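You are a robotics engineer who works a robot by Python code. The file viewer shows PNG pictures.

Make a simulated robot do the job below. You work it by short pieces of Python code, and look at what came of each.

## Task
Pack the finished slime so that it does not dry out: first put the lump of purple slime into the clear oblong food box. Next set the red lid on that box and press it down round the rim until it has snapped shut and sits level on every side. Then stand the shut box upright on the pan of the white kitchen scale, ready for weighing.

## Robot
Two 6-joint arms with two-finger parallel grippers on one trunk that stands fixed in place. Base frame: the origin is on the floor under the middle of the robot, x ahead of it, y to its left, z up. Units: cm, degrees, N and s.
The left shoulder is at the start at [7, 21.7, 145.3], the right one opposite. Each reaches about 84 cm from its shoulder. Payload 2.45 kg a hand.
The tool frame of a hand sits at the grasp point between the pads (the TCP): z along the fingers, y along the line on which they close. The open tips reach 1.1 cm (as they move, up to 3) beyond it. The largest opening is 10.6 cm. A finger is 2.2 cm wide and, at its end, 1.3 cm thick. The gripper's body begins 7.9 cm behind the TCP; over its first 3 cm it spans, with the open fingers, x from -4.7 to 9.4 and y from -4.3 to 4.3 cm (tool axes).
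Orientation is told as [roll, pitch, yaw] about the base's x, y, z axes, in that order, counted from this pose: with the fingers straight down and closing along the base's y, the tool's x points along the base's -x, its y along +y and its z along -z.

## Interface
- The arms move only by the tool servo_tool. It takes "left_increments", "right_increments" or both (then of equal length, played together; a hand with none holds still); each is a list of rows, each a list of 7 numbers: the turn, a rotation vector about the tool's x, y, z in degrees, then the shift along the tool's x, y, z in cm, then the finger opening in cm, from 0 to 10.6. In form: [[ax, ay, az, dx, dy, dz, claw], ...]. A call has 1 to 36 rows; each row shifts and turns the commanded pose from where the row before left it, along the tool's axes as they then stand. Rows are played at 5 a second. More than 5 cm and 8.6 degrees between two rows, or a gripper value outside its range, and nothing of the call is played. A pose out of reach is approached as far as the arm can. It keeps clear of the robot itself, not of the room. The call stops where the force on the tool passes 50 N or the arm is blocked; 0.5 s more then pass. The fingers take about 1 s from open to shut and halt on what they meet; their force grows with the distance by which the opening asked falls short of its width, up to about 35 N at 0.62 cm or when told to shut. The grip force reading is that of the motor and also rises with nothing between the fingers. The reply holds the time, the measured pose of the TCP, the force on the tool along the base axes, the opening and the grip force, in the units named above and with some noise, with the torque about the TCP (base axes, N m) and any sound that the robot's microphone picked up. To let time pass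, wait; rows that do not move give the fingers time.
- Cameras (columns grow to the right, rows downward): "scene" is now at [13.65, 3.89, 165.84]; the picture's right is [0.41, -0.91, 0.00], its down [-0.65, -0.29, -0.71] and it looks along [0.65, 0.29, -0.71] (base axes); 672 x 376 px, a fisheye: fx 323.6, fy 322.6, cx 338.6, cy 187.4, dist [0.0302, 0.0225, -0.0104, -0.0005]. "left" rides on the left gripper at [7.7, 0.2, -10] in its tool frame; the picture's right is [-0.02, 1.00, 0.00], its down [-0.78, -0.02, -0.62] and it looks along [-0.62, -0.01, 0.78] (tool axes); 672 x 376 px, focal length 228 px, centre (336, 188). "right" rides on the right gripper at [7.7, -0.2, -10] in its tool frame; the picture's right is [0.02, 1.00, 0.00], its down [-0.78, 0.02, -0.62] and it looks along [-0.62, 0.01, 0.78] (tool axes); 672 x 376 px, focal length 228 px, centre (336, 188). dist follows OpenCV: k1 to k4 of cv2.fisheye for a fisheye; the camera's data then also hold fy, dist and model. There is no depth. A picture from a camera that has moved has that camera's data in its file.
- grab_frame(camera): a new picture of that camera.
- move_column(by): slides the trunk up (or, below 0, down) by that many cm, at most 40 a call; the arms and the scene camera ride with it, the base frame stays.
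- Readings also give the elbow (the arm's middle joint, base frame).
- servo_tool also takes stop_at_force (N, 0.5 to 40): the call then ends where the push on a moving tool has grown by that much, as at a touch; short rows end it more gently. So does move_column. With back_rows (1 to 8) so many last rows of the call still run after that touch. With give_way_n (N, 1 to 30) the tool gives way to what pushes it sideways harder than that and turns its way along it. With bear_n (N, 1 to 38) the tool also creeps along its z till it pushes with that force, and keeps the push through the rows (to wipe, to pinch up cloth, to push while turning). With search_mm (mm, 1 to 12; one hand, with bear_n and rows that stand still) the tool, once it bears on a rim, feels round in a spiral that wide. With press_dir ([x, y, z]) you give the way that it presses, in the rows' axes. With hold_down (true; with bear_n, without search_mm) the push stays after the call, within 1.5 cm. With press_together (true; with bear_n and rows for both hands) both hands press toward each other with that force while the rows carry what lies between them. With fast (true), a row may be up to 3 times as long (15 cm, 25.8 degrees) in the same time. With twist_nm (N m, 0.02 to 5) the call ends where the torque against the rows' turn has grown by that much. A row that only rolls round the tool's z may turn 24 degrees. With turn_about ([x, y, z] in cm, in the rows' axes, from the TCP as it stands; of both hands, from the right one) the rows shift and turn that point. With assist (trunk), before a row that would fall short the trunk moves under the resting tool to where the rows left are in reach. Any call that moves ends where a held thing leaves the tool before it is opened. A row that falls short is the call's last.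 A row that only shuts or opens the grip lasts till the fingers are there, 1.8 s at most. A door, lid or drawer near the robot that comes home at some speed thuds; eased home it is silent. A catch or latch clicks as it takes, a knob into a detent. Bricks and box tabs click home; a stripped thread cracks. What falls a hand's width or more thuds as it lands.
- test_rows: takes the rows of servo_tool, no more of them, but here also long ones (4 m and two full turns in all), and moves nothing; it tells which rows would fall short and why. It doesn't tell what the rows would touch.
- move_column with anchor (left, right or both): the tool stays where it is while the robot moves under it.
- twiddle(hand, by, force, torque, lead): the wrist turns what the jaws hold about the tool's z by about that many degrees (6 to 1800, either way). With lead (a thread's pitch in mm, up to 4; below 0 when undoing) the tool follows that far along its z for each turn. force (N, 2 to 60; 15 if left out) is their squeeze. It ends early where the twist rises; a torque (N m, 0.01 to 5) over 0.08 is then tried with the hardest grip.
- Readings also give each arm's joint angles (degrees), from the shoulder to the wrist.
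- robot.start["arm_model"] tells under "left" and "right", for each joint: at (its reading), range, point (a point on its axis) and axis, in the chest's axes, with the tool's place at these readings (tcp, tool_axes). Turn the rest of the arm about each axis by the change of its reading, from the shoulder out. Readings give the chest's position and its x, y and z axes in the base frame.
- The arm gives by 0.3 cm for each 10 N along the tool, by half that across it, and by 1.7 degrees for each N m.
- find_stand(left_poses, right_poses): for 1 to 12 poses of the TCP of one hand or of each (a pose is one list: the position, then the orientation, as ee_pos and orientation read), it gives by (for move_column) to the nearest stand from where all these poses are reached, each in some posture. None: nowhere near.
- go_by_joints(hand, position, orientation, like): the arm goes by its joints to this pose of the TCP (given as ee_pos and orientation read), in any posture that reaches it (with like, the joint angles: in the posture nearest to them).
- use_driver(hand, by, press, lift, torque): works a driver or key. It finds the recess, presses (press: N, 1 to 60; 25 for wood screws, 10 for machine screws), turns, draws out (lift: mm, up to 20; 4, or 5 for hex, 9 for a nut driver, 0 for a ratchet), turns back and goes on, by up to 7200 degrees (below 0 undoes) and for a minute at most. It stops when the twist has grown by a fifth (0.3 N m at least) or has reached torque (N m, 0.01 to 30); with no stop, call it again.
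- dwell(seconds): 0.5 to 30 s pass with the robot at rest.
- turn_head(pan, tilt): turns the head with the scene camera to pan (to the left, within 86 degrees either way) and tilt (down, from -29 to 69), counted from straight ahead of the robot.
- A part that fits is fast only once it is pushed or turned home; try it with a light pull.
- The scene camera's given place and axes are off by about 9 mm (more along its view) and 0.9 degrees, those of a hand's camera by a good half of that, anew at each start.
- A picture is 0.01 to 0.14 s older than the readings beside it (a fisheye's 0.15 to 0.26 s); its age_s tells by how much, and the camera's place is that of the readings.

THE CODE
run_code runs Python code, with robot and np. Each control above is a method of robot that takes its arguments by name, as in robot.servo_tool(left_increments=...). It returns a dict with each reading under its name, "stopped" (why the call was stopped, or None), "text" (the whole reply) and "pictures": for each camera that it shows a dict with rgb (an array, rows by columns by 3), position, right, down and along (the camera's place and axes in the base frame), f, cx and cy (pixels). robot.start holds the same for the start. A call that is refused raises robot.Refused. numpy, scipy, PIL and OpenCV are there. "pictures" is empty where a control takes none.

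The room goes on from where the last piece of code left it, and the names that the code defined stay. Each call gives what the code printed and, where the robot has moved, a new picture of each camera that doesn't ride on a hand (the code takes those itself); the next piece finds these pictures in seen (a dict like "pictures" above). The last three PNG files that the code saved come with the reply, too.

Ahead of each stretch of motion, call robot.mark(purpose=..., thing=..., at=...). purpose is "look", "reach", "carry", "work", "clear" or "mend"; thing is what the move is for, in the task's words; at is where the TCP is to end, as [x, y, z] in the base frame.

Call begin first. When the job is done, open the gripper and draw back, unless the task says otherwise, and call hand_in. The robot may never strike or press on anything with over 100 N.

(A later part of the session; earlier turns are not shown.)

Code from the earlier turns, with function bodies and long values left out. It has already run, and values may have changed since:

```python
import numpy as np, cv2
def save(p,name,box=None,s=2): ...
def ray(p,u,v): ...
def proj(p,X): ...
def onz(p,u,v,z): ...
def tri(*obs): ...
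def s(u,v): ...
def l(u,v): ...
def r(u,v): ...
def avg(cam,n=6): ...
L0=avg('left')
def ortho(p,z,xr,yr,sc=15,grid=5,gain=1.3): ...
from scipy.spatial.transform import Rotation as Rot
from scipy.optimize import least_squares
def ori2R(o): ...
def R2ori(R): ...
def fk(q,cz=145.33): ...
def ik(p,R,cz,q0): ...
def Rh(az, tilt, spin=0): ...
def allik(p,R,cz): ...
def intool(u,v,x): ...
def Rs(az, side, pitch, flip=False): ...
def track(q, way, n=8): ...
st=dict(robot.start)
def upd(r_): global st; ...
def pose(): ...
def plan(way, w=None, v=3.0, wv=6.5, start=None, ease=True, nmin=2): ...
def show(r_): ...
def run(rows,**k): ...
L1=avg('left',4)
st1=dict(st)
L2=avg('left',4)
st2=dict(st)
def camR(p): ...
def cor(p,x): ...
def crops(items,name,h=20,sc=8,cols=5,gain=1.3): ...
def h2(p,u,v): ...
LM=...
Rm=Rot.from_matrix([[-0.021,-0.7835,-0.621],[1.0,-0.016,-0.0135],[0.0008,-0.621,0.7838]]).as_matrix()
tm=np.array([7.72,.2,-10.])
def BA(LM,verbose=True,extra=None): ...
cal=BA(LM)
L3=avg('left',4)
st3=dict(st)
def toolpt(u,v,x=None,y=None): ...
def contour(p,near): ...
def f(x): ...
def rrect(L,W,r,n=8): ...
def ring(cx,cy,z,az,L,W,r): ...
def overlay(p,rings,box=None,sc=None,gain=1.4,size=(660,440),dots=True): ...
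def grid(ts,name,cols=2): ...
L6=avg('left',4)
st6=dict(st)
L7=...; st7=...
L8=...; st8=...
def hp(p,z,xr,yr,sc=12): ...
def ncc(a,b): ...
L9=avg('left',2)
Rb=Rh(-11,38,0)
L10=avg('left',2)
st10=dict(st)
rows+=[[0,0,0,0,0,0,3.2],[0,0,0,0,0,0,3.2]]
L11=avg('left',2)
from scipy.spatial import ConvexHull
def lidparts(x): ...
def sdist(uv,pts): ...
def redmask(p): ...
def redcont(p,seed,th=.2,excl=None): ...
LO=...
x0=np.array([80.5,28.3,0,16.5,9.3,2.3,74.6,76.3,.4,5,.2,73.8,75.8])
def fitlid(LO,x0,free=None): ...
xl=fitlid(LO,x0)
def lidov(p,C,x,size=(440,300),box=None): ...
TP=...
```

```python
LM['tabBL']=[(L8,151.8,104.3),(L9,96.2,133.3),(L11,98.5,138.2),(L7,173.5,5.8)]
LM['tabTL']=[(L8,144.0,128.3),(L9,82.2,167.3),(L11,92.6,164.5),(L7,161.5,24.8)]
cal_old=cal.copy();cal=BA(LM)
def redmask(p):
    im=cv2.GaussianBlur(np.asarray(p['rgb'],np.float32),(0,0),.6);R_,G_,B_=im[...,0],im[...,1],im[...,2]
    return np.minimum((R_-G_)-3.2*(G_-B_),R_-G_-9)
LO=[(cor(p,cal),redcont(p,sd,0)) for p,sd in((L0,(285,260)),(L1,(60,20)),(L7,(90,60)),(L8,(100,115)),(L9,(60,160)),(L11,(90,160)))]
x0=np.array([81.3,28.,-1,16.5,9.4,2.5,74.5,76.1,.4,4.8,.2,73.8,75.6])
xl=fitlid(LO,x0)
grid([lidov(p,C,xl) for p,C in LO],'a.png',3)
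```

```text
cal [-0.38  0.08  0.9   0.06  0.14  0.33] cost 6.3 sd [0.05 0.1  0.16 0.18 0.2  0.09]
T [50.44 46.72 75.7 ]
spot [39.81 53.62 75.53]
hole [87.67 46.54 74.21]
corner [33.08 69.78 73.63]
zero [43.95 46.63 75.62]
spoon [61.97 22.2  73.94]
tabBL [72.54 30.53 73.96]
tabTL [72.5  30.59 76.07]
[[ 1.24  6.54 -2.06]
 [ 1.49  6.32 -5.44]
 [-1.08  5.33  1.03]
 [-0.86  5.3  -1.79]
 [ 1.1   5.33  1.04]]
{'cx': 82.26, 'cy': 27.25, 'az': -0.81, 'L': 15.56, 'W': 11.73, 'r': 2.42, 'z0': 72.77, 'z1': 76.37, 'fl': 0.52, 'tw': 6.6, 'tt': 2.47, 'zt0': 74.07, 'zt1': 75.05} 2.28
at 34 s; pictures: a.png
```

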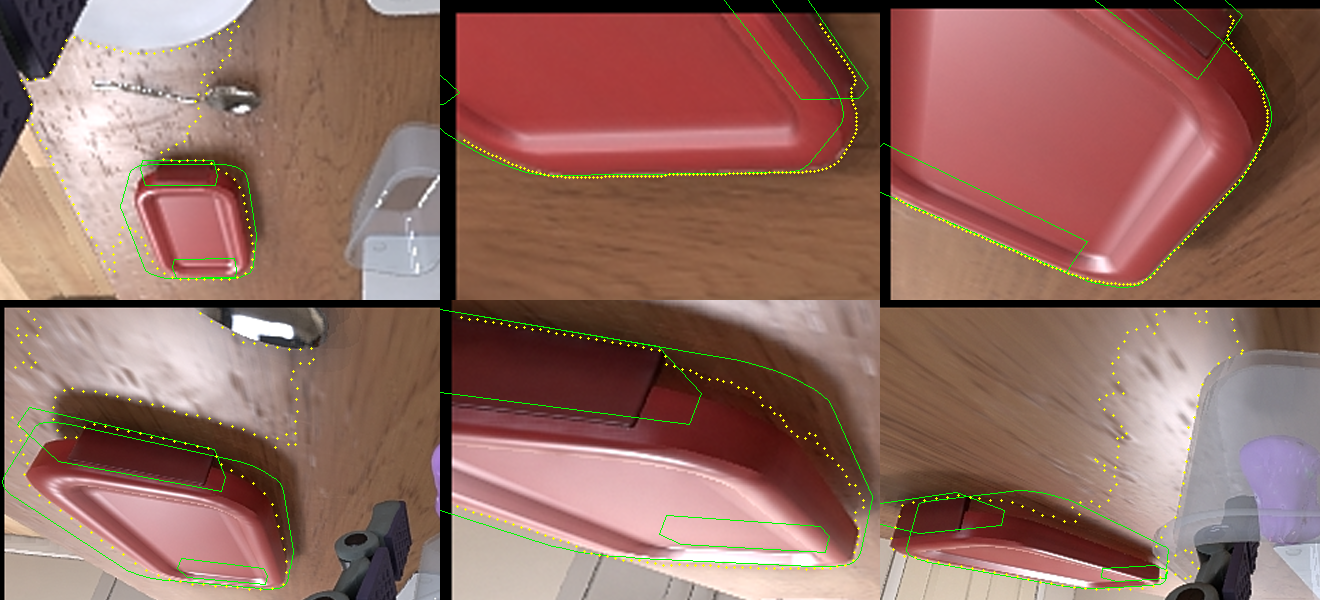

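```python
def redmask(p):
    im=cv2.GaussianBlur(np.asarray(p['rgb'],np.float32),(0,0),.6);R_,G_,B_=im[...,0],im[...,1],im[...,2]
    k=np.where(R_<85,5.,3.)
    return np.minimum((R_-G_)-k*(G_-B_),100*((R_-G_)/(R_+8)-1.3*np.maximum(G_-B_,0)/(R_+8)-.2))
LO=[(cor(p,cal),redcont(p,sd,0)) for p,sd in((L0,(285,260)),(L1,(60,20)),(L7,(90,60)),(L8,(100,115)),(L9,(60,160)),(L11,(90,160)))]
x0=np.array([81.0,28.,-1,16.5,9.4,2.5,74.6,76.4,.5,4.8,.2,73.9,76.05])
xl=fitlid(LO,x0,[0,1,2,3,4,5,6,7,8,9])
grid([lidov(p,C,xl) for p,C in LO],'a.png',3)
print(onz(cor(L8,cal),60.1,84.2,73.96).round(2),onz(cor(L8,cal),46.3,110.5,76.07).round(2))
```

```text
{'cx': 81.17, 'cy': 28.06, 'az': -0.17, 'L': 16.83, 'W': 9.64, 'r': 2.75, 'z0': 74.66, 'z1': 76.2, 'fl': -0.14, 'tw': 4.98, 'tt': 0.2, 'zt0': 73.9, 'zt1': 76.05} 0.43
[72.36 25.74 73.96] [72.32 25.8  76.07]
at 34 s; pictures: a.png
```

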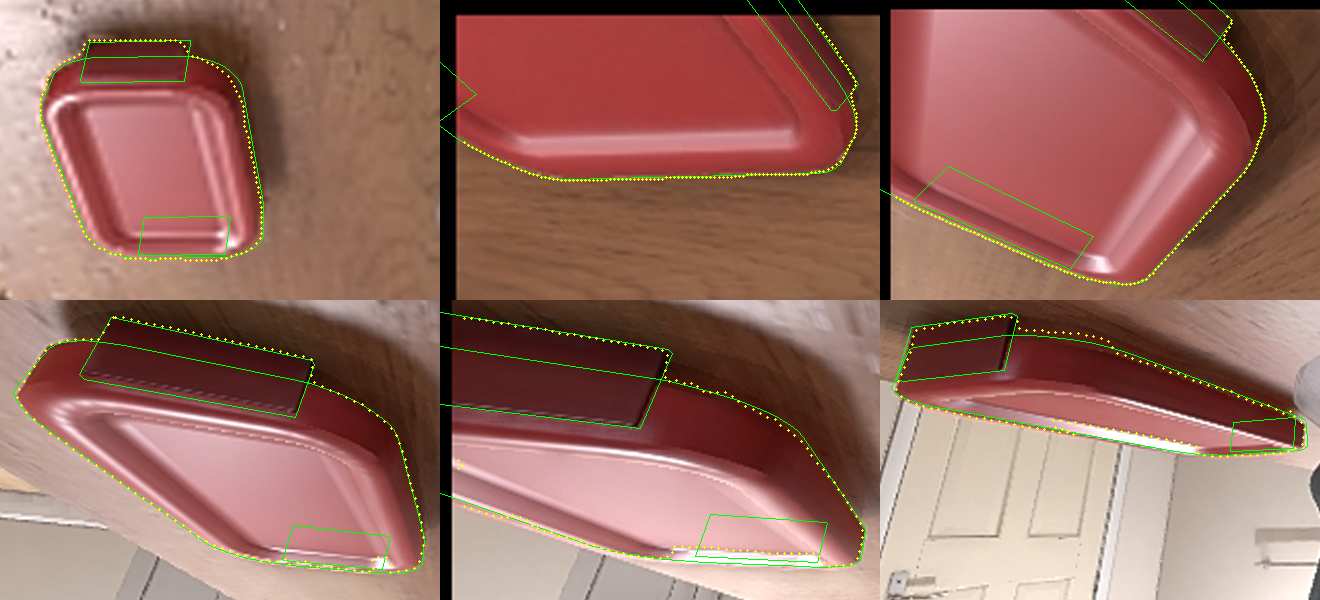

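```python
Rl=Rh(-1,42,0)
robot.mark(purpose='clear',thing='clear oblong food box',at=[70.2,49.6,85.5])
run(plan([([70.2,49.6,85.5],Rh(-10,39,0))],3.2,v=2.6,ease=False))
L12=avg('left',3);st12=dict(st)
robot.mark(purpose='reach',thing='red lid',at=[77.2,28.15,76])
rows=plan([([70.8,40,85.5],Rh(-5,41,0)),([73.4,28.2,80.3],Rl)],(4,10.6),v=3.2)
t_=robot.test_rows(left_increments=rows)['text'];print(len(rows),t_)
if 'every row' in t_:
    run(rows)
    L13=avg('left',4);st13=dict(st);save(L12,'k.png');save(L13,'l.png')
```

```text
t 35.1 stop None pos [70.1, 49.43, 85.29] ori [0.5, -38.7, -10.4] F [0.0, 0.5, 0.4] M [-0.01, -0.01, -0.02] w 3.2 0.0 q [50.8, 35.9, 0.0, 54.0, 42.6, -75.3, -30.9] cz [0.33, 0.08, 107.49]
  >> ["left joints allow a turn about the tool's z of: [140.0, -200.0]"]
10 every row is in reach
t 38.3 stop None pos [73.26, 28.26, 80.23] ori [-0.3, -41.8, -1.0] F [0.4, -0.8, -0.2] M [0.0, 0.03, 0.03] w 10.6 0.0 q [39.2, 9.5, 0.0, 73.9, 11.0, -71.5, -3.8] cz [0.42, 0.02, 107.51]
  >> ["left joints allow a turn about the tool's z of: [160.0, -170.0]"]
at 38 s; pictures: scene, k.png, l.png
```

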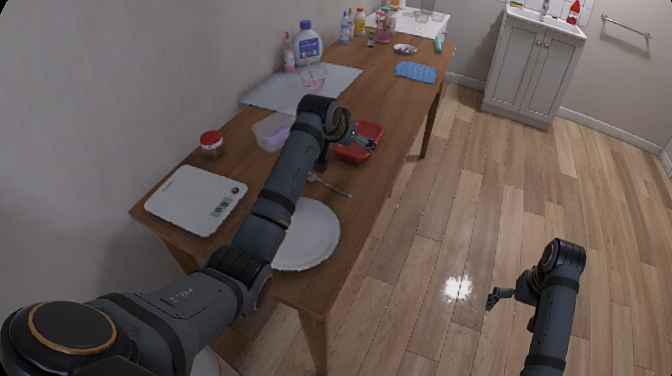

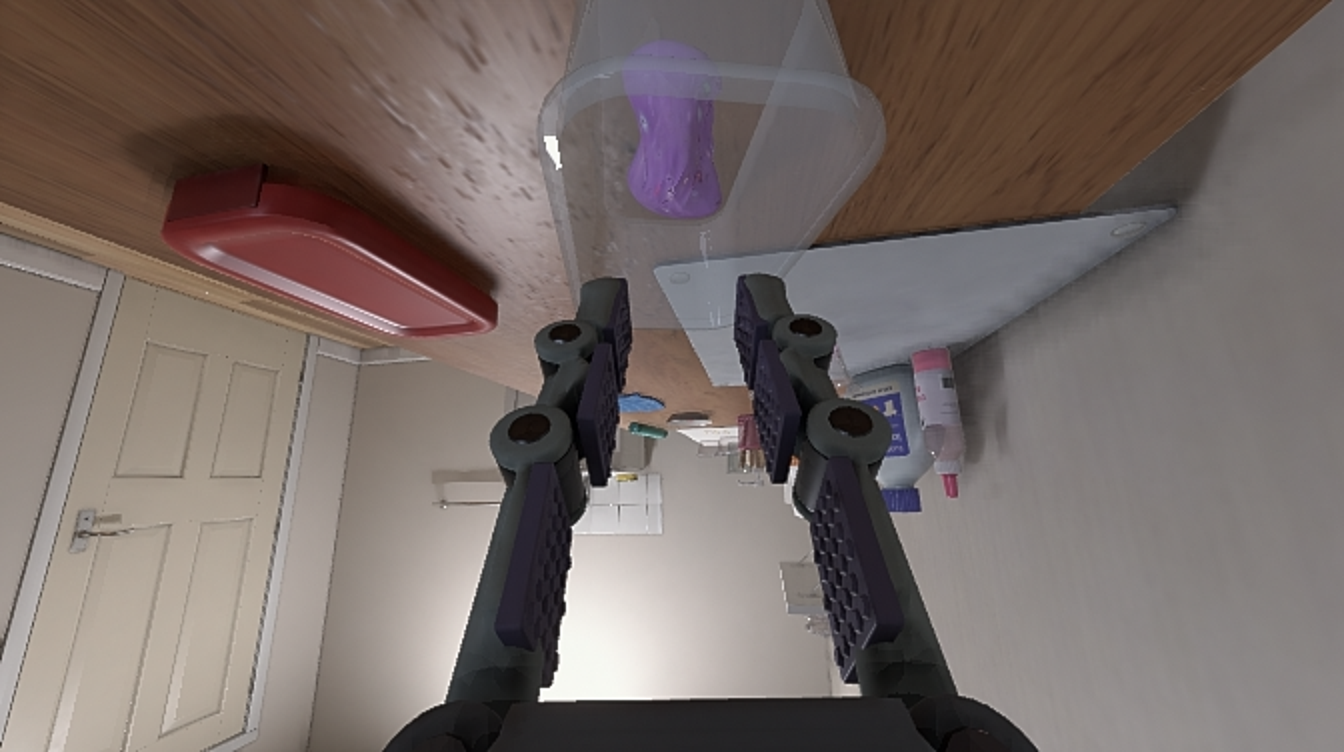

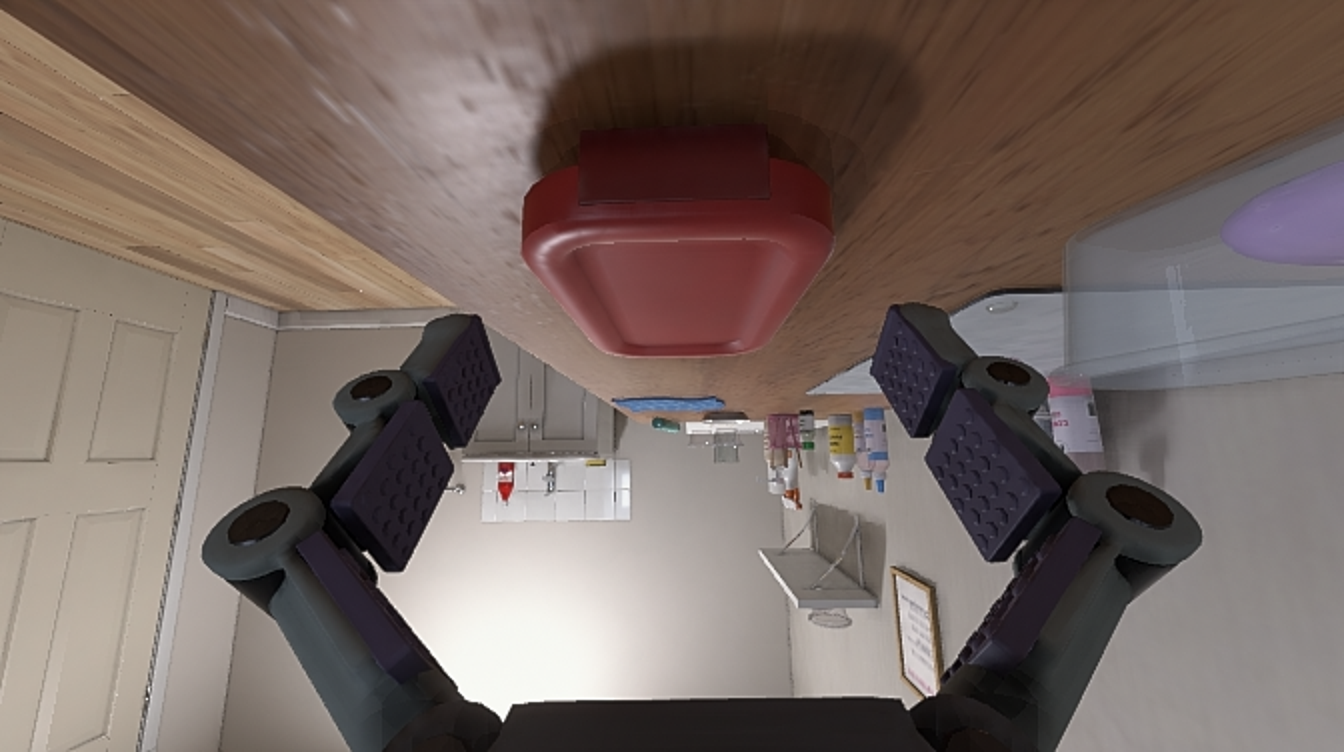

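```python
LO2=[(cor(p,cal),redcont(p,sd,0)) for p,sd in((L12,(160,130)),(L13,(340,140)))]
x0=np.array([81.0,28.,-1,16.5,9.4,2.5,74.7,76.5,.45,4.8,.2,73.9,76.05])
xl=fitlid([LO[i] for i in(0,1,2,3)]+LO2+LO2,x0,[0,1,2,3,4,5,6,7,9])
grid([lidov(p,C,xl,size=(660,440)) for p,C in LO2+[LO[2],LO[3]]],'a.png',2)
c=cor(L13,cal)
for u,v,z in((581,131,73.96),(766,126,73.96),(579,205,76.07),(770,199,76.07)): print(onz(*h2(c,u,v),z).round(2))
```

```text
{'cx': 81.27, 'cy': 28.0, 'az': 0.36, 'L': 17.18, 'W': 10.09, 'r': 3.11, 'z0': 74.73, 'z1': 76.4, 'fl': 0.45, 'tw': 5.03, 'tt': 0.2, 'zt0': 73.9, 'zt1': 76.05} 0.49
[72.45 25.48 73.96]
[72.54 30.43 73.96]
[72.53 25.45 76.07]
[72.55 30.43 76.07]
at 38 s; pictures: a.png
```

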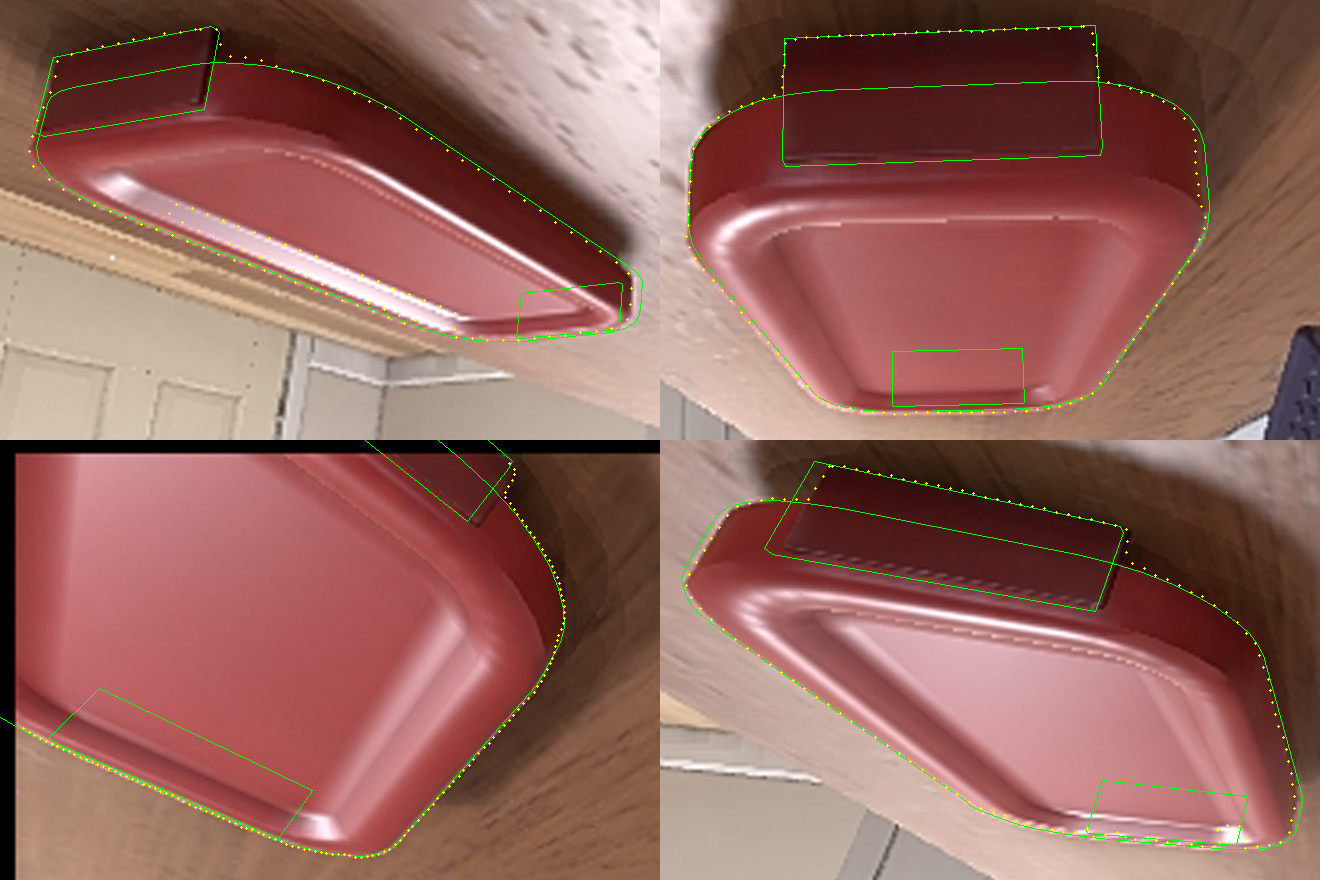

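```python
acc=[(ori2R(s_['left_orientation']),np.array(s_['left_ee_pos']),p) for s_,p in((st1,L1),(st2,L2),(st3,L3),(st6,L6),(st7,L7),(st8,L8),(st10,L10),(st12,L12),(st13,L13))]
print(np.mean([R_.T@(p['position']-t) for R_,t,p in acc],0).round(3),tm)
print(np.degrees(Rot.from_matrix([Rm.T@R_.T@camR(p) for R_,t,p in acc]).mean().as_rotvec()).round(2))
def toolpose(p):
    R_=camR(p)@Rm.T;return np.array(p['position'])-R_@tm,R_
print(toolpose(L13)[0].round(2),R2ori(toolpose(L13)[1]).round(2))
x13=fitlid([LO2[1]],xl.copy(),[0,1,2,3,4,5])
x12=fitlid([LO2[0]],xl.copy(),[0,1,2,3,4,5])
```

```text
[  7.718   0.224 -10.023] [  7.72   0.2  -10.  ]
[-0.02 -0.    0.04]
[73.13 28.14 80.36] [ -0.28 -41.76  -1.  ]
{'cx': 81.46, 'cy': 27.93, 'az': 0.05, 'L': 17.56, 'W': 10.13, 'r': 3.23, 'z0': 74.73, 'z1': 76.4, 'fl': 0.45, 'tw': 5.03, 'tt': 0.2, 'zt0': 73.9, 'zt1': 76.05} 0.26
{'cx': 81.0, 'cy': 28.15, 'az': 0.79, 'L': 16.66, 'W': 9.32, 'r': 2.17, 'z0': 74.73, 'z1': 76.4, 'fl': 0.45, 'tw': 5.03, 'tt': 0.2, 'zt0': 73.9, 'zt1': 76.05} 0.78
at 38 s; pictures: none, as the robot has not moved
```

```python
Rl=Rh(0,42,0)
run(plan([([75.7,27.95,77.9],Rl)],10.6,v=1.5,start=toolpose(L13),ease=False))
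L14=avg('left',5);save(L14,'l.png')
print(toolpose(L14)[0].round(2),R2ori(toolpose(L14)[1]).round(2))
C14=redcont(L14,(340,165),0)
xl2=fitlid([LO2[1],(cor(L14,cal),C14),LO2[0],LO[2],LO[1]],xl.copy(),[0,1,2,3,4,5,6,7,9])
x14=fitlid([(cor(L14,cal),C14)],xl2.copy(),[0,1,2,4])
```

```text
t 39.3 stop None pos [76.03, 27.96, 77.85] ori [0.0, -42.4, 0.3] F [0.5, 0.1, -0.3] M [-0.04, -0.01, 0.0] w 10.6 0.1 q [43.1, 7.7, 0.0, 62.9, 8.2, -63.7, -3.4] cz [0.45, 0.01, 107.51]
  >> ["left joints allow a turn about the tool's z of: [160.0, -170.0]"]
[75.92 28.11 77.82] [  0.19 -42.26   0.27]
{'cx': 81.23, 'cy': 28.04, 'az': 0.37, 'L': 16.98, 'W': 10.03, 'r': 3.08, 'z0': 74.73, 'z1': 76.47, 'fl': 0.45, 'tw': 5.0, 'tt': 0.2, 'zt0': 73.9, 'zt1': 76.05} 0.52
{'cx': 81.28, 'cy': 28.03, 'az': 0.2, 'L': 16.98, 'W': 10.01, 'r': 3.08, 'z0': 74.73, 'z1': 76.47, 'fl': 0.45, 'tw': 5.0, 'tt': 0.2, 'zt0': 73.9, 'zt1': 76.05} 0.28
at 39 s; pictures: scene, l.png
```

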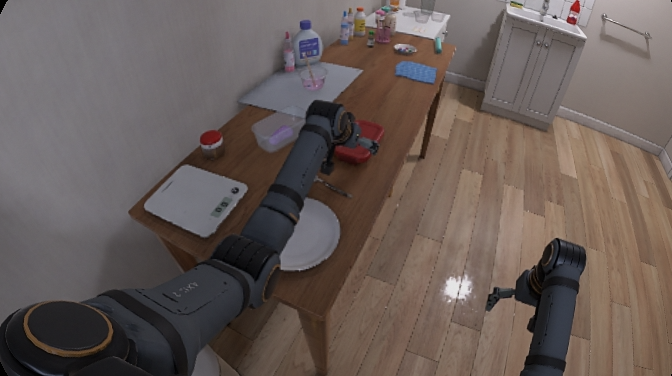

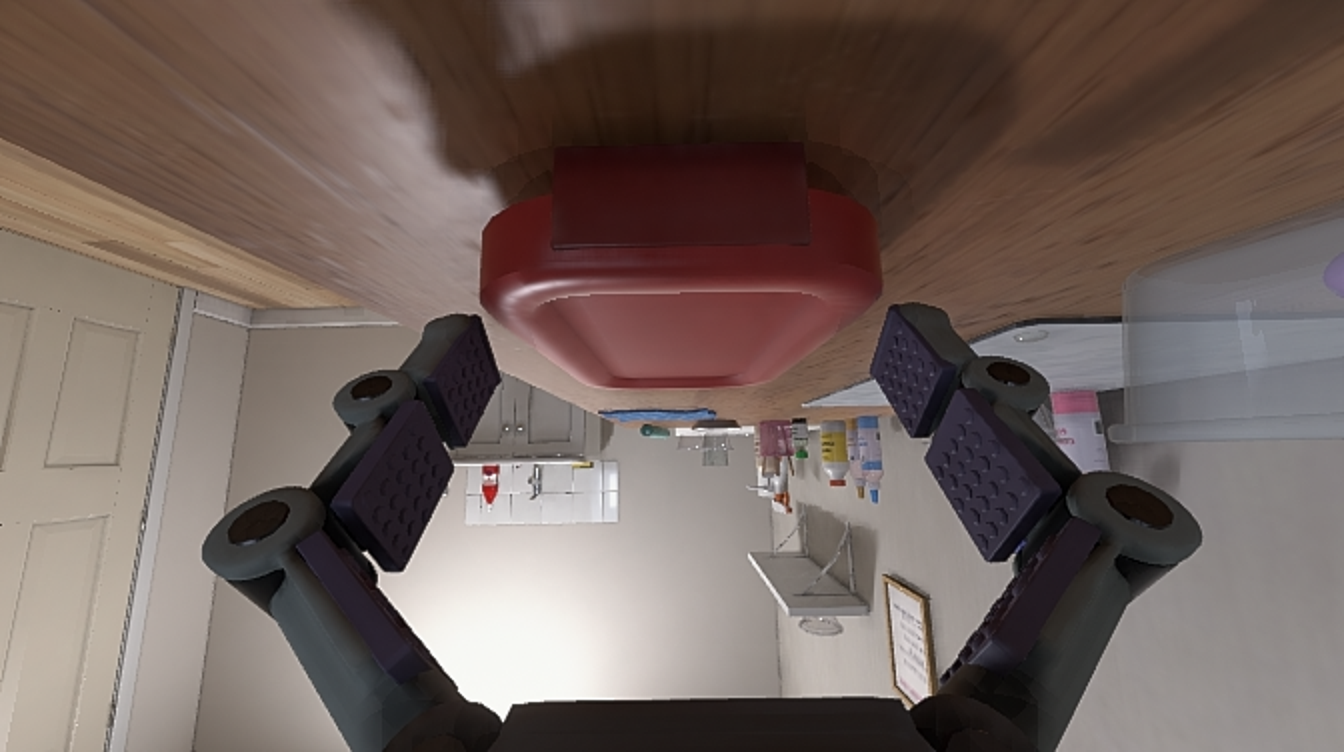

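```python
rows=plan([([77.4,28.03,75.9],Rl)],10.6,v=.8,start=toolpose(L14),ease=False)
r_=run(rows,stop_at_force=6)
if not r_['stopped']:
    run([[0,0,0,0,0,0,9.3],[0,0,0,0,0,0,9.3]])
L15=avg('left',5);save(L15,'l.png')
print(toolpose(L15)[0].round(2),R2ori(toolpose(L15)[1]).round(2))
```

```text
t 40.7 stop None pos [77.37, 27.93, 75.9] ori [0.1, -42.3, -0.1] F [0.6, -0.1, -0.3] M [-0.03, -0.01, 0.01] w 10.6 0.0 q [46.1, 7.0, 0.0, 54.4, 8.3, -58.4, -4.9] cz [0.45, 0.01, 107.51]
  >> ["left joints allow a turn about the tool's z of: [160.0, -170.0]"]
t 41.8 stop None pos [77.47, 27.96, 76.08] ori [-0.2, -41.9, 0.1] F [-0.3, 0.3, 1.1] M [0.03, -0.04, 0.04] w 9.76 20.5 q [46.7, 7.1, 0.0, 53.7, 8.5, -58.6, -5.0] cz [0.41, 0.01, 107.51]
  >> ["left joints allow a turn about the tool's z of: [160.0, -170.0]"]
[77.4  28.   75.99] [-0.000e+00 -4.189e+01 -2.000e-02]
at 42 s; pictures: scene, l.png
```

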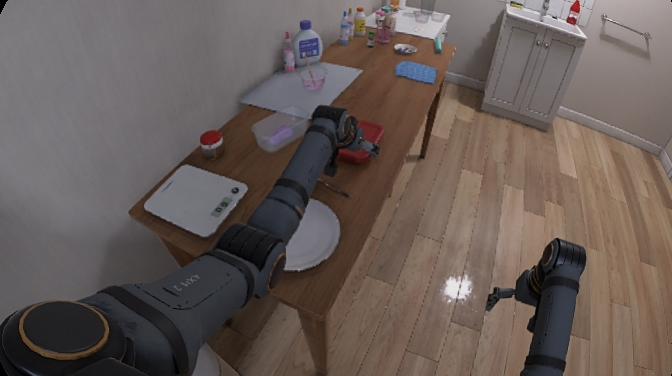

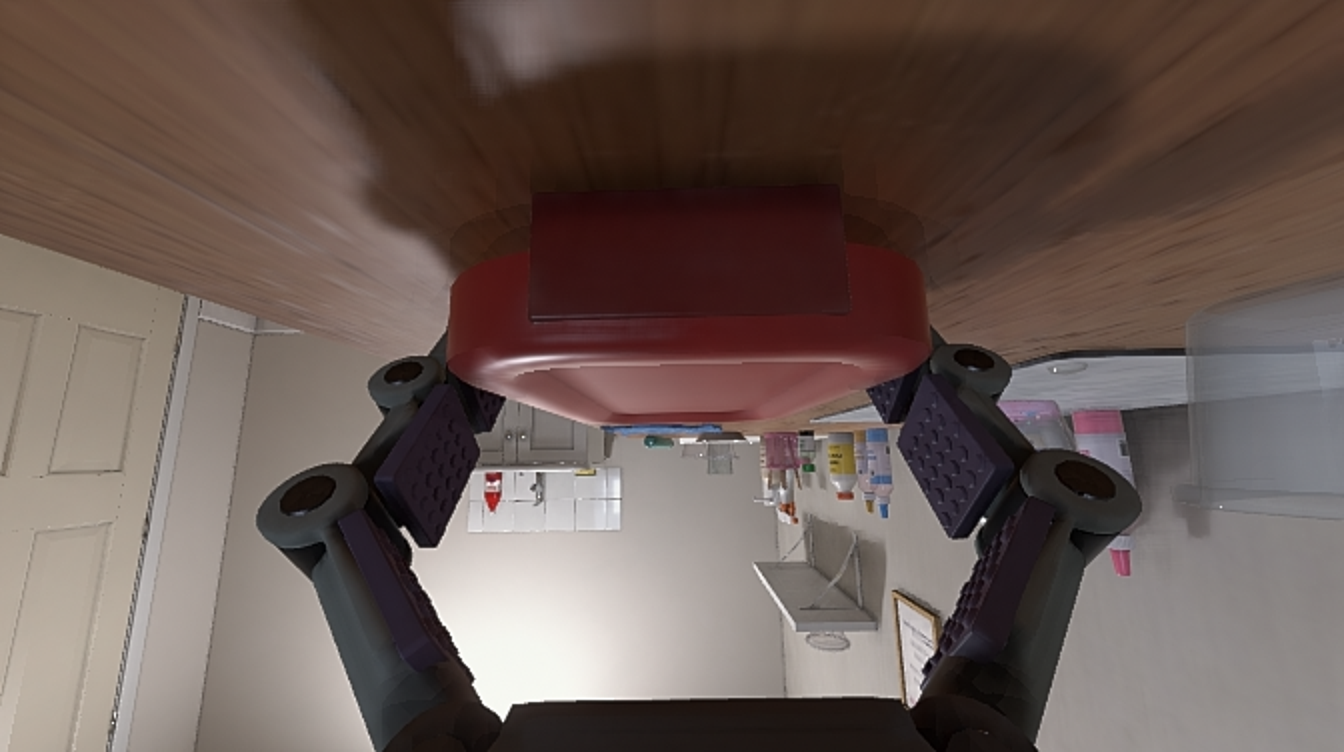

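```python
def enh(p,box,size=(660,440),rings=()):
    lo,hi=np.array(box[:2],float),np.array(box[2:],float);sc=min(size[0]/(hi[0]-lo[0]),size[1]/(hi[1]-lo[1]))
    im=np.asarray(p['rgb'],np.float32);im=im+1.2*(im-cv2.GaussianBlur(im,(0,0),4))
    t=cv2.warpAffine(np.clip(im*1.5,0,255).astype(np.uint8),np.array([[1/sc,0,lo[0]],[0,1/sc,lo[1]]]),size,flags=cv2.INTER_CUBIC|cv2.WARP_INVERSE_MAP)
    for r_,c in zip(rings,[(0,255,0),(255,255,0),(0,255,255),(255,0,255)]*3):
        for q in((proj(p,r_)-lo)*sc): cv2.circle(t,(int(round(q[0])),int(round(q[1]))),1,c,-1)
    return t
def boxr(x): return [ring(x[0],x[1],x[6],x[2],x[3],x[4],x[5]),ring(x[0],x[1],x[6]-x[7],x[2],x[3],x[4],x[5])]
xb=np.array([74.4,48.8,-19.3,15.7,8.8,2.3,79.8,.45])
VB=[(L6,(255,0,490,140)),(L7,(255,160,410,230)),(L10,(240,40,470,190)),(L11,(225,135,485,230)),(L12,(260,15,455,175)),(L1,(120,100,245,170))]
grid([enh(cor(p,cal),b,rings=boxr(xb)) for p,b in VB[:4]],'a.png')
grid([enh(cor(p,cal),b,rings=boxr(xb)) for p,b in VB[4:]+[(L13,(510,150,672,230)),(L14,(540,170,672,250))]],'b.png')
```

```text
at 42 s; pictures: a.png, b.png
```

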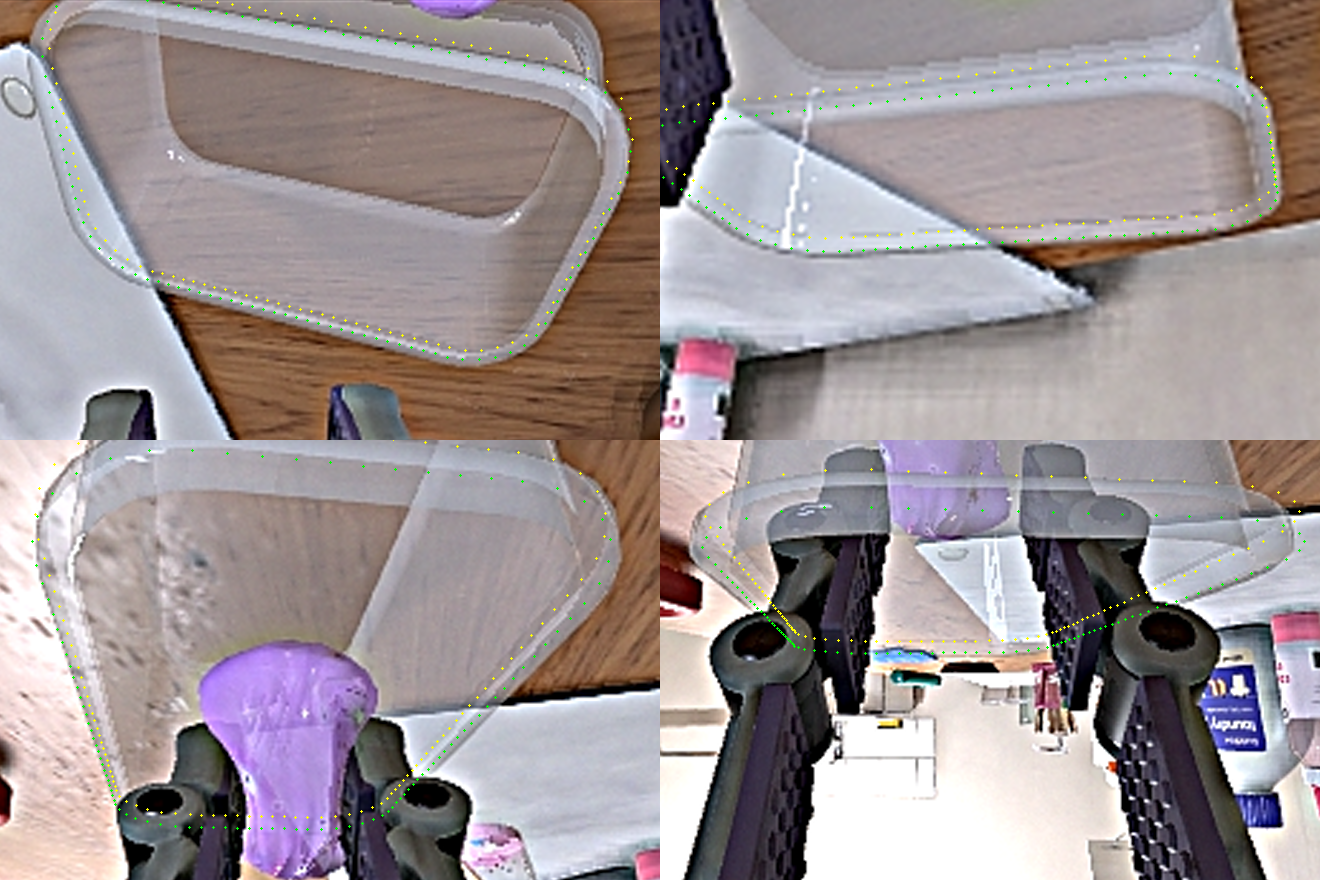

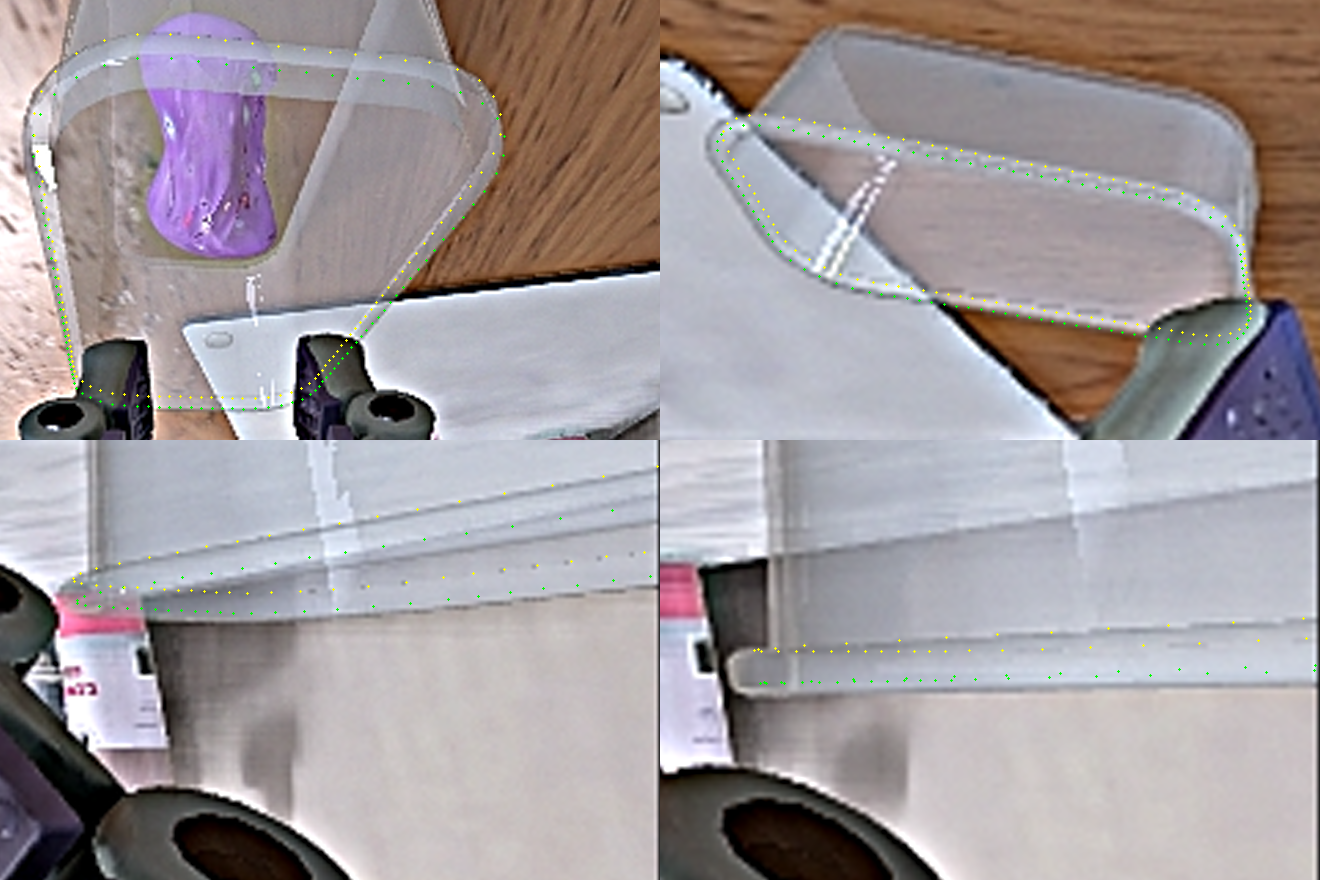

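```python
def dp(p,box,off,pts,size=(660,440)):
    lo,hi=np.array(box[:2],float),np.array(box[2:],float);sc=min(size[0]/(hi[0]-lo[0]),size[1]/(hi[1]-lo[1]))
    return (cor(p,cal),(np.array(pts,float)-off)/sc+lo)
BO=[dp(L6,(255,0,490,140),(0,0),[(30,40),(36,15),(65,205),(100,258),(135,282),(200,302),(300,327),(400,352),(465,366),(510,360),(545,330),(590,245),(620,185),(630,145),(622,110)]),
dp(L7,(255,160,410,230),(660,0),[(690,212),(730,238),(790,253),(850,255),(950,250),(1100,241),(1200,234),(1255,224),(1279,200),(1276,150),(1270,100)]),
dp(L10,(240,40,470,190),(0,440),[(36,530),(45,590),(70,665),(100,765),(50,485),(621,555),(612,515),(600,610),(520,685),(450,750)]),
dp(L11,(225,135,485,230),(660,440),[(691,540),(705,575),(740,603),(1294,535),(1280,565),(1240,585),(1180,605),(700,505),(1285,505),(1000,470)]),
dp(L12,(260,15,455,175),(0,0),[(24,130),(30,185),(48,260),(66,345),(45,75),(502,140),(490,95),(485,195),(430,265),(380,322),(230,409),(270,408)]),
dp(L1,(120,100,245,170),(660,0),[(706,145),(715,122),(735,195),(775,252),(830,287),(900,299),(1000,314),(1120,331),(1250,270)]),
dp(L13,(510,150,672,230),(0,440),[(58,595),(200,620),(300,619),(450,606),(650,591),(200,560),(450,505),(640,470)]),
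dp(L14,(540,170,672,250),(660,440),[(727,670),(780,697),(1000,691),(1300,686),(1000,640),(1300,617)])]
def fitbox(BO,x0,free,pv=.07):
    def f(y):
        x=x0.copy();x[free]=y[:len(free)];dv=y[len(free):].reshape(-1,3);P=np.vstack(boxr(x))
        return np.concatenate([sdist(proj(p,P+d),C)/.6 for (p,C),d in zip(BO,dv)]+[dv.ravel()/pv])
    r_=least_squares(f,np.r_[x0[free],np.zeros(3*len(BO))],loss='soft_l1',diff_step=None,x_scale=.1);x=x0.copy();x[free]=r_.x[:len(free)]
    print(dict(zip('cx cy az L W r zt fh'.split(),x.round(2).tolist())),np.median(np.abs(r_.fun)).round(2));return x
xb=fitbox(BO,xb,list(range(8)))
for b in BO: fitbox([b],xb,[0,1,2],pv=.001)
C15=redcont(L15,(340,165),0)
x15=fitlid([(cor(L15,cal),C15)],xl2.copy(),[0,1,2])
c=cor(L15,cal)
for u,v,z in((533,193,73.96),(840,184,73.96),(529,320,76.07),(850,312,76.07)): print(onz(*h2(c,u,v),z).round(2))
```

```text
{'cx': 74.56, 'cy': 48.75, 'az': -19.11, 'L': 16.1, 'W': 9.02, 'r': 2.57, 'zt': 79.92, 'fh': 0.58} 0.66
{'cx': 74.6, 'cy': 48.83, 'az': -19.34, 'L': 16.1, 'W': 9.02, 'r': 2.57, 'zt': 79.92, 'fh': 0.58} 0.62
{'cx': 74.51, 'cy': 48.76, 'az': -19.61, 'L': 16.1, 'W': 9.02, 'r': 2.57, 'zt': 79.92, 'fh': 0.58} 0.18
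{'cx': 74.57, 'cy': 48.82, 'az': -20.06, 'L': 16.1, 'W': 9.02, 'r': 2.57, 'zt': 79.92, 'fh': 0.58} 0.82
{'cx': 74.58, 'cy': 48.68, 'az': -18.63, 'L': 16.1, 'W': 9.02, 'r': 2.57, 'zt': 79.92, 'fh': 0.58} 0.28
{'cx': 74.55, 'cy': 48.8, 'az': -17.93, 'L': 16.1, 'W': 9.02, 'r': 2.57, 'zt': 79.92, 'fh': 0.58} 0.58
{'cx': 74.34, 'cy': 48.56, 'az': -17.6, 'L': 16.1, 'W': 9.02, 'r': 2.57, 'zt': 79.92, 'fh': 0.58} 0.13
{'cx': 75.13, 'cy': 48.84, 'az': -10.04, 'L': 16.1, 'W': 9.02, 'r': 2.57, 'zt': 79.92, 'fh': 0.58} 0.51
{'cx': 79.77, 'cy': 50.44, 'az': 25.93, 'L': 16.1, 'W': 9.02, 'r': 2.57, 'zt': 79.92, 'fh': 0.58} 0.05
{'cx': 81.39, 'cy': 28.02, 'az': 0.32, 'L': 16.98, 'W': 10.03, 'r': 3.08, 'z0': 74.73, 'z1': 76.47, 'fl': 0.45, 'tw': 5.0, 'tt': 0.2, 'zt0': 73.9, 'zt1': 76.05} 0.75
[72.64 25.52 73.96]
[72.61 30.48 73.96]
[72.73 25.49 76.07]
[72.71 30.49 76.07]
at 42 s; pictures: none, as the robot has not moved
```

```python
Rq=Rh(-19.3,41.9,0)
robot.mark(purpose='carry',thing='red lid',at=[70.85,50.04,79.8])
way=[([76.6,29.5,81],Rh(-1,41.9,0)),([73.5,39,84.6],Rh(-10,41.9,0)),([71.2,48.5,84.2],Rh(-18.3,41.9,0)),([70.85,50.04,82.7],Rq)]
rows=plan(way,9.3,v=2.8,start=toolpose(L15))
t_=robot.test_rows(left_increments=rows+plan([([70.85,50.04,78.8],Rq)],9.3,start=(np.array(way[-1][0]),Rq)))['text'];print(len(rows),t_)
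if 'every row' in t_:
    run(rows)
    L16=avg('left',6);save(L16,'l.png')
    print(toolpose(L16)[0].round(2),R2ori(toolpose(L16)[1]).round(2))
    grid([enh(cor(L16,cal),(200,20,500,220),size=(1200,800),rings=boxr(xb))],'a.png',1)
```

```text
12 every row is in reach
t 45.5 stop None pos [70.93, 50.03, 82.52] ori [-0.2, -42.0, -19.3] F [1.2, -0.5, -0.4] M [-0.02, 0.04, 0.0] w 9.76 21.0 q [56.0, 35.7, 0.0, 38.6, 50.7, -70.8, -49.8] cz [0.41, 0.14, 107.44]
  >> ["left joints allow a turn about the tool's z of: [120.0, -220.0]"]
[70.76 50.05 82.56] [ -0.27 -42.   -19.33]
at 46 s; pictures: scene, l.png, a.png
```

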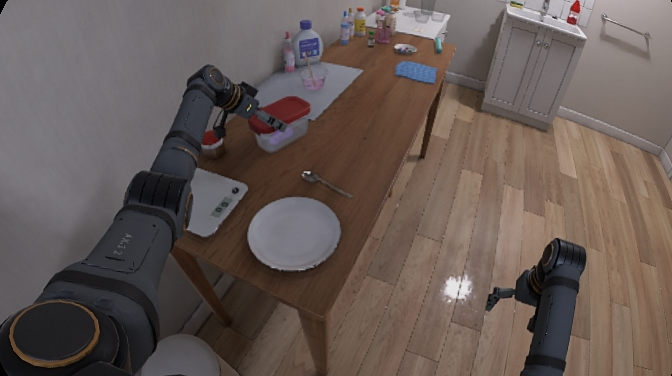

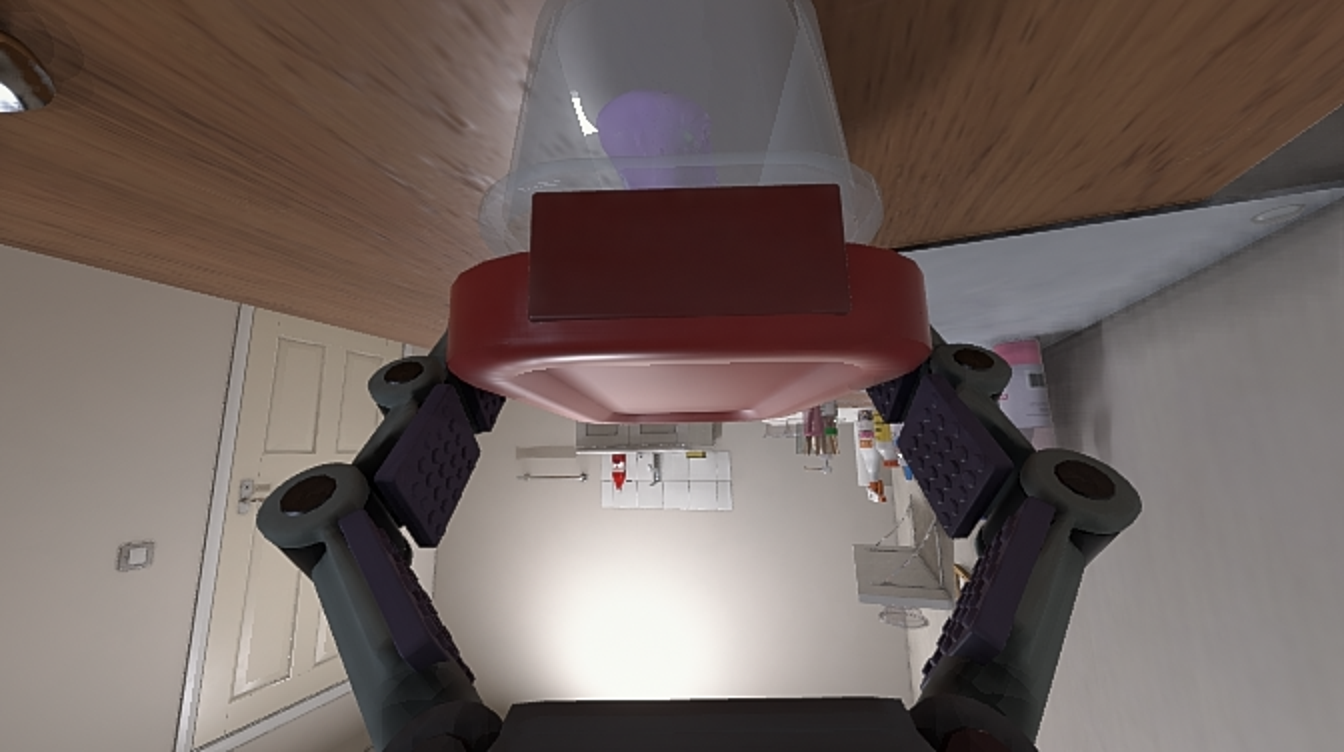

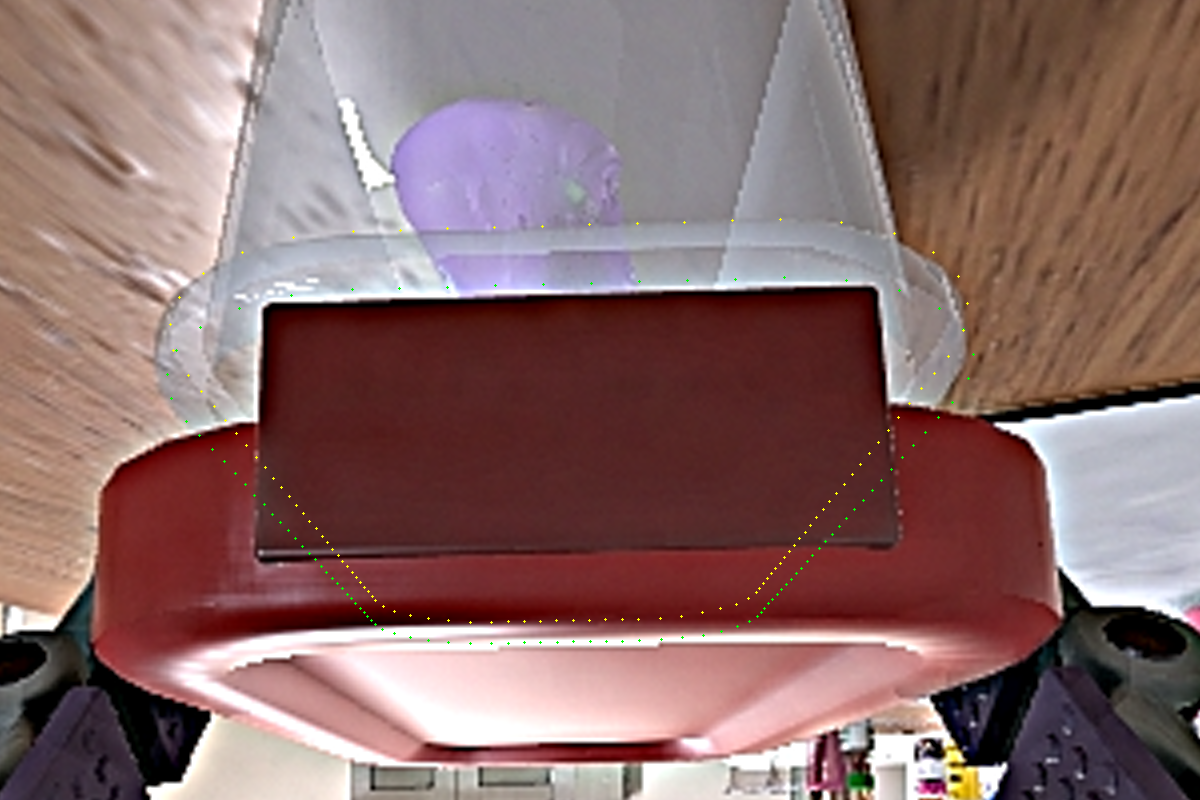

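```python
b16=dp(L16,(200,20,500,220),(0,0),[(155,355),(165,310),(175,420),(966,335),(955,290),(955,390),(500,228),(700,221),(300,238),(880,232)],size=(1200,800))
xb16=fitbox([b16],xb,[0,1],pv=.001)
a=np.radians(-19.1);u_=np.array([np.cos(a),np.sin(a),0]);v_=np.array([-np.sin(a),np.cos(a),0])
tgt=np.array([xb16[0],xb16[1],0])-3.95*u_
print(tgt)
p0,R0_=toolpose(L16)
rows=plan([([tgt[0],tgt[1],82.1],Rq),([tgt[0],tgt[1],79.3],Rq)],9.3,v=.35,start=(p0,R0_),ease=False)
print(len(rows))
r_=run(rows,stop_at_force=5)
L17=avg('left',6);save(L17,'l.png')
print(toolpose(L17)[0].round(2),R2ori(toolpose(L17)[1]).round(2))
```

```text
{'cx': 74.52, 'cy': 48.66, 'az': -19.11, 'L': 16.1, 'W': 9.02, 'r': 2.57, 'zt': 79.92, 'fh': 0.58} 0.26
[70.79231477 49.95597914  0.        ]
10
t 48.0 stop stopped in row 10 (left hand): the force on the tool changed by as much as was asked; the commanded pose now lies on the row's line, as far along as the tool got pos [71.0, 49.96, 80.32] ori [0.1, -42.0, -19.2] F [1.8, 0.3, 2.3] M [0.0, -0.01, 0.01] w 9.76 20.7 q [54.8, 35.0, 0.0, 36.8, 51.2, -67.8, -51.4] cz [0.4, 0.1, 107.44]
  >> ["left joints allow a turn about the tool's z of: [120.0, -220.0]", "stopped in row 10 (left hand): the force on the tool changed by as much as was asked; the commanded pose now lies on the row's line, as far along as the tool got"]
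[70.86 49.93 80.41] [  0.19 -42.06 -19.24]
at 48 s; pictures: scene, l.png
```

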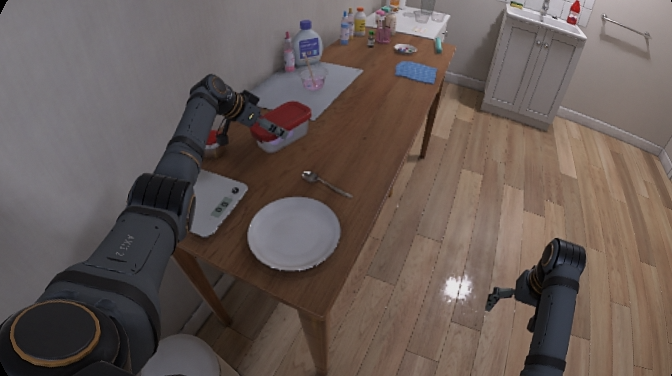

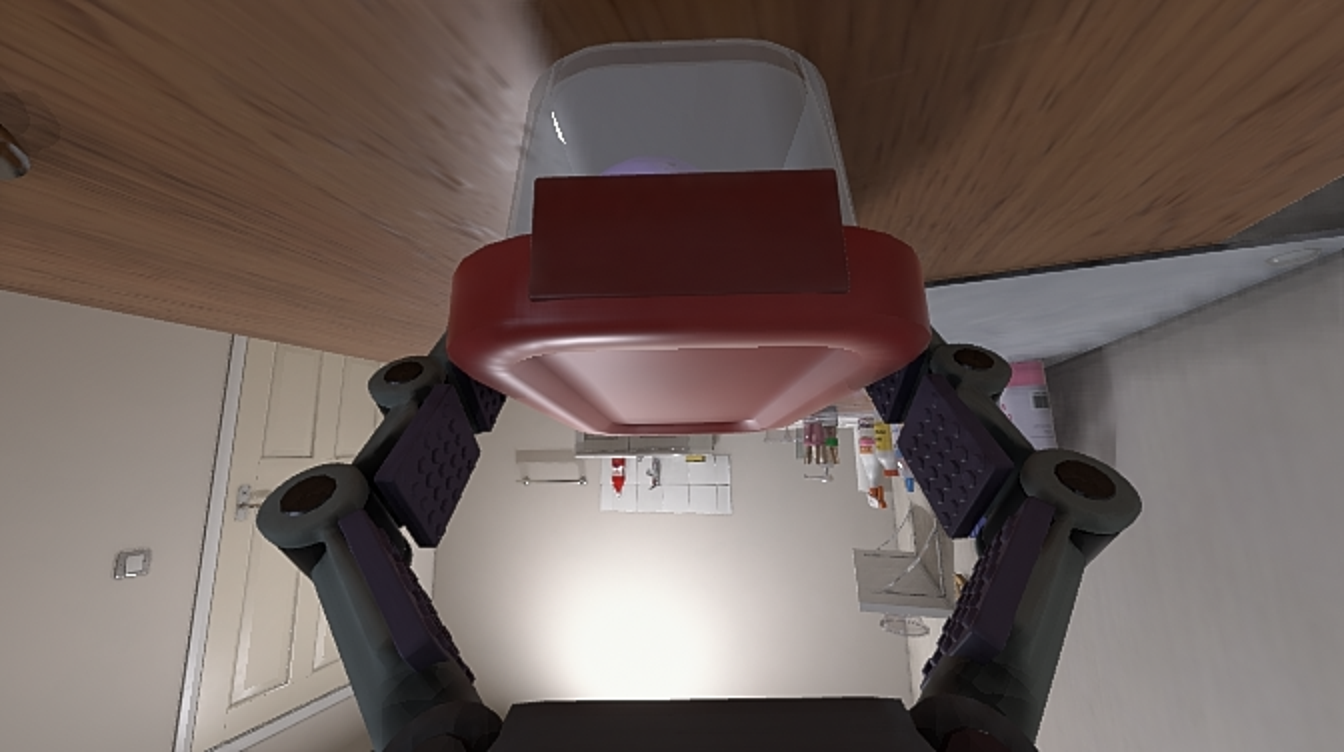

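```python
S17=avg('scene',6)
TC16=[h2(L16,533,193),h2(L16,840,184),h2(L16,529,320),h2(L16,850,312),h2(L16,690,421)]
TC17=[h2(L17,535,179),h2(L17,835,169),h2(L17,530,300),h2(L17,849,292),h2(L17,690,432)]
crops(TC16+TC17,'a.png',h=14,sc=9,gain=2.2)
Bb=[ring(xb16[0],xb16[1],73.9,-19.1,13.7,6.7,1.7),ring(xb16[0],xb16[1],74.4,-19.1,14.3,7.3,1.9)]
grid([enh(cor(L17,cal),(200,10,500,230),rings=boxr(xb16)+Bb),enh(cor(L11,cal),(200,10,500,230),rings=boxr(xb16)+Bb),overlay(S17,[],box=(240,90,330,160)),overlay(seen['scene'],[],box=(240,90,330,160))],'b.png')
```

```text
at 48 s; pictures: a.png, b.png
```

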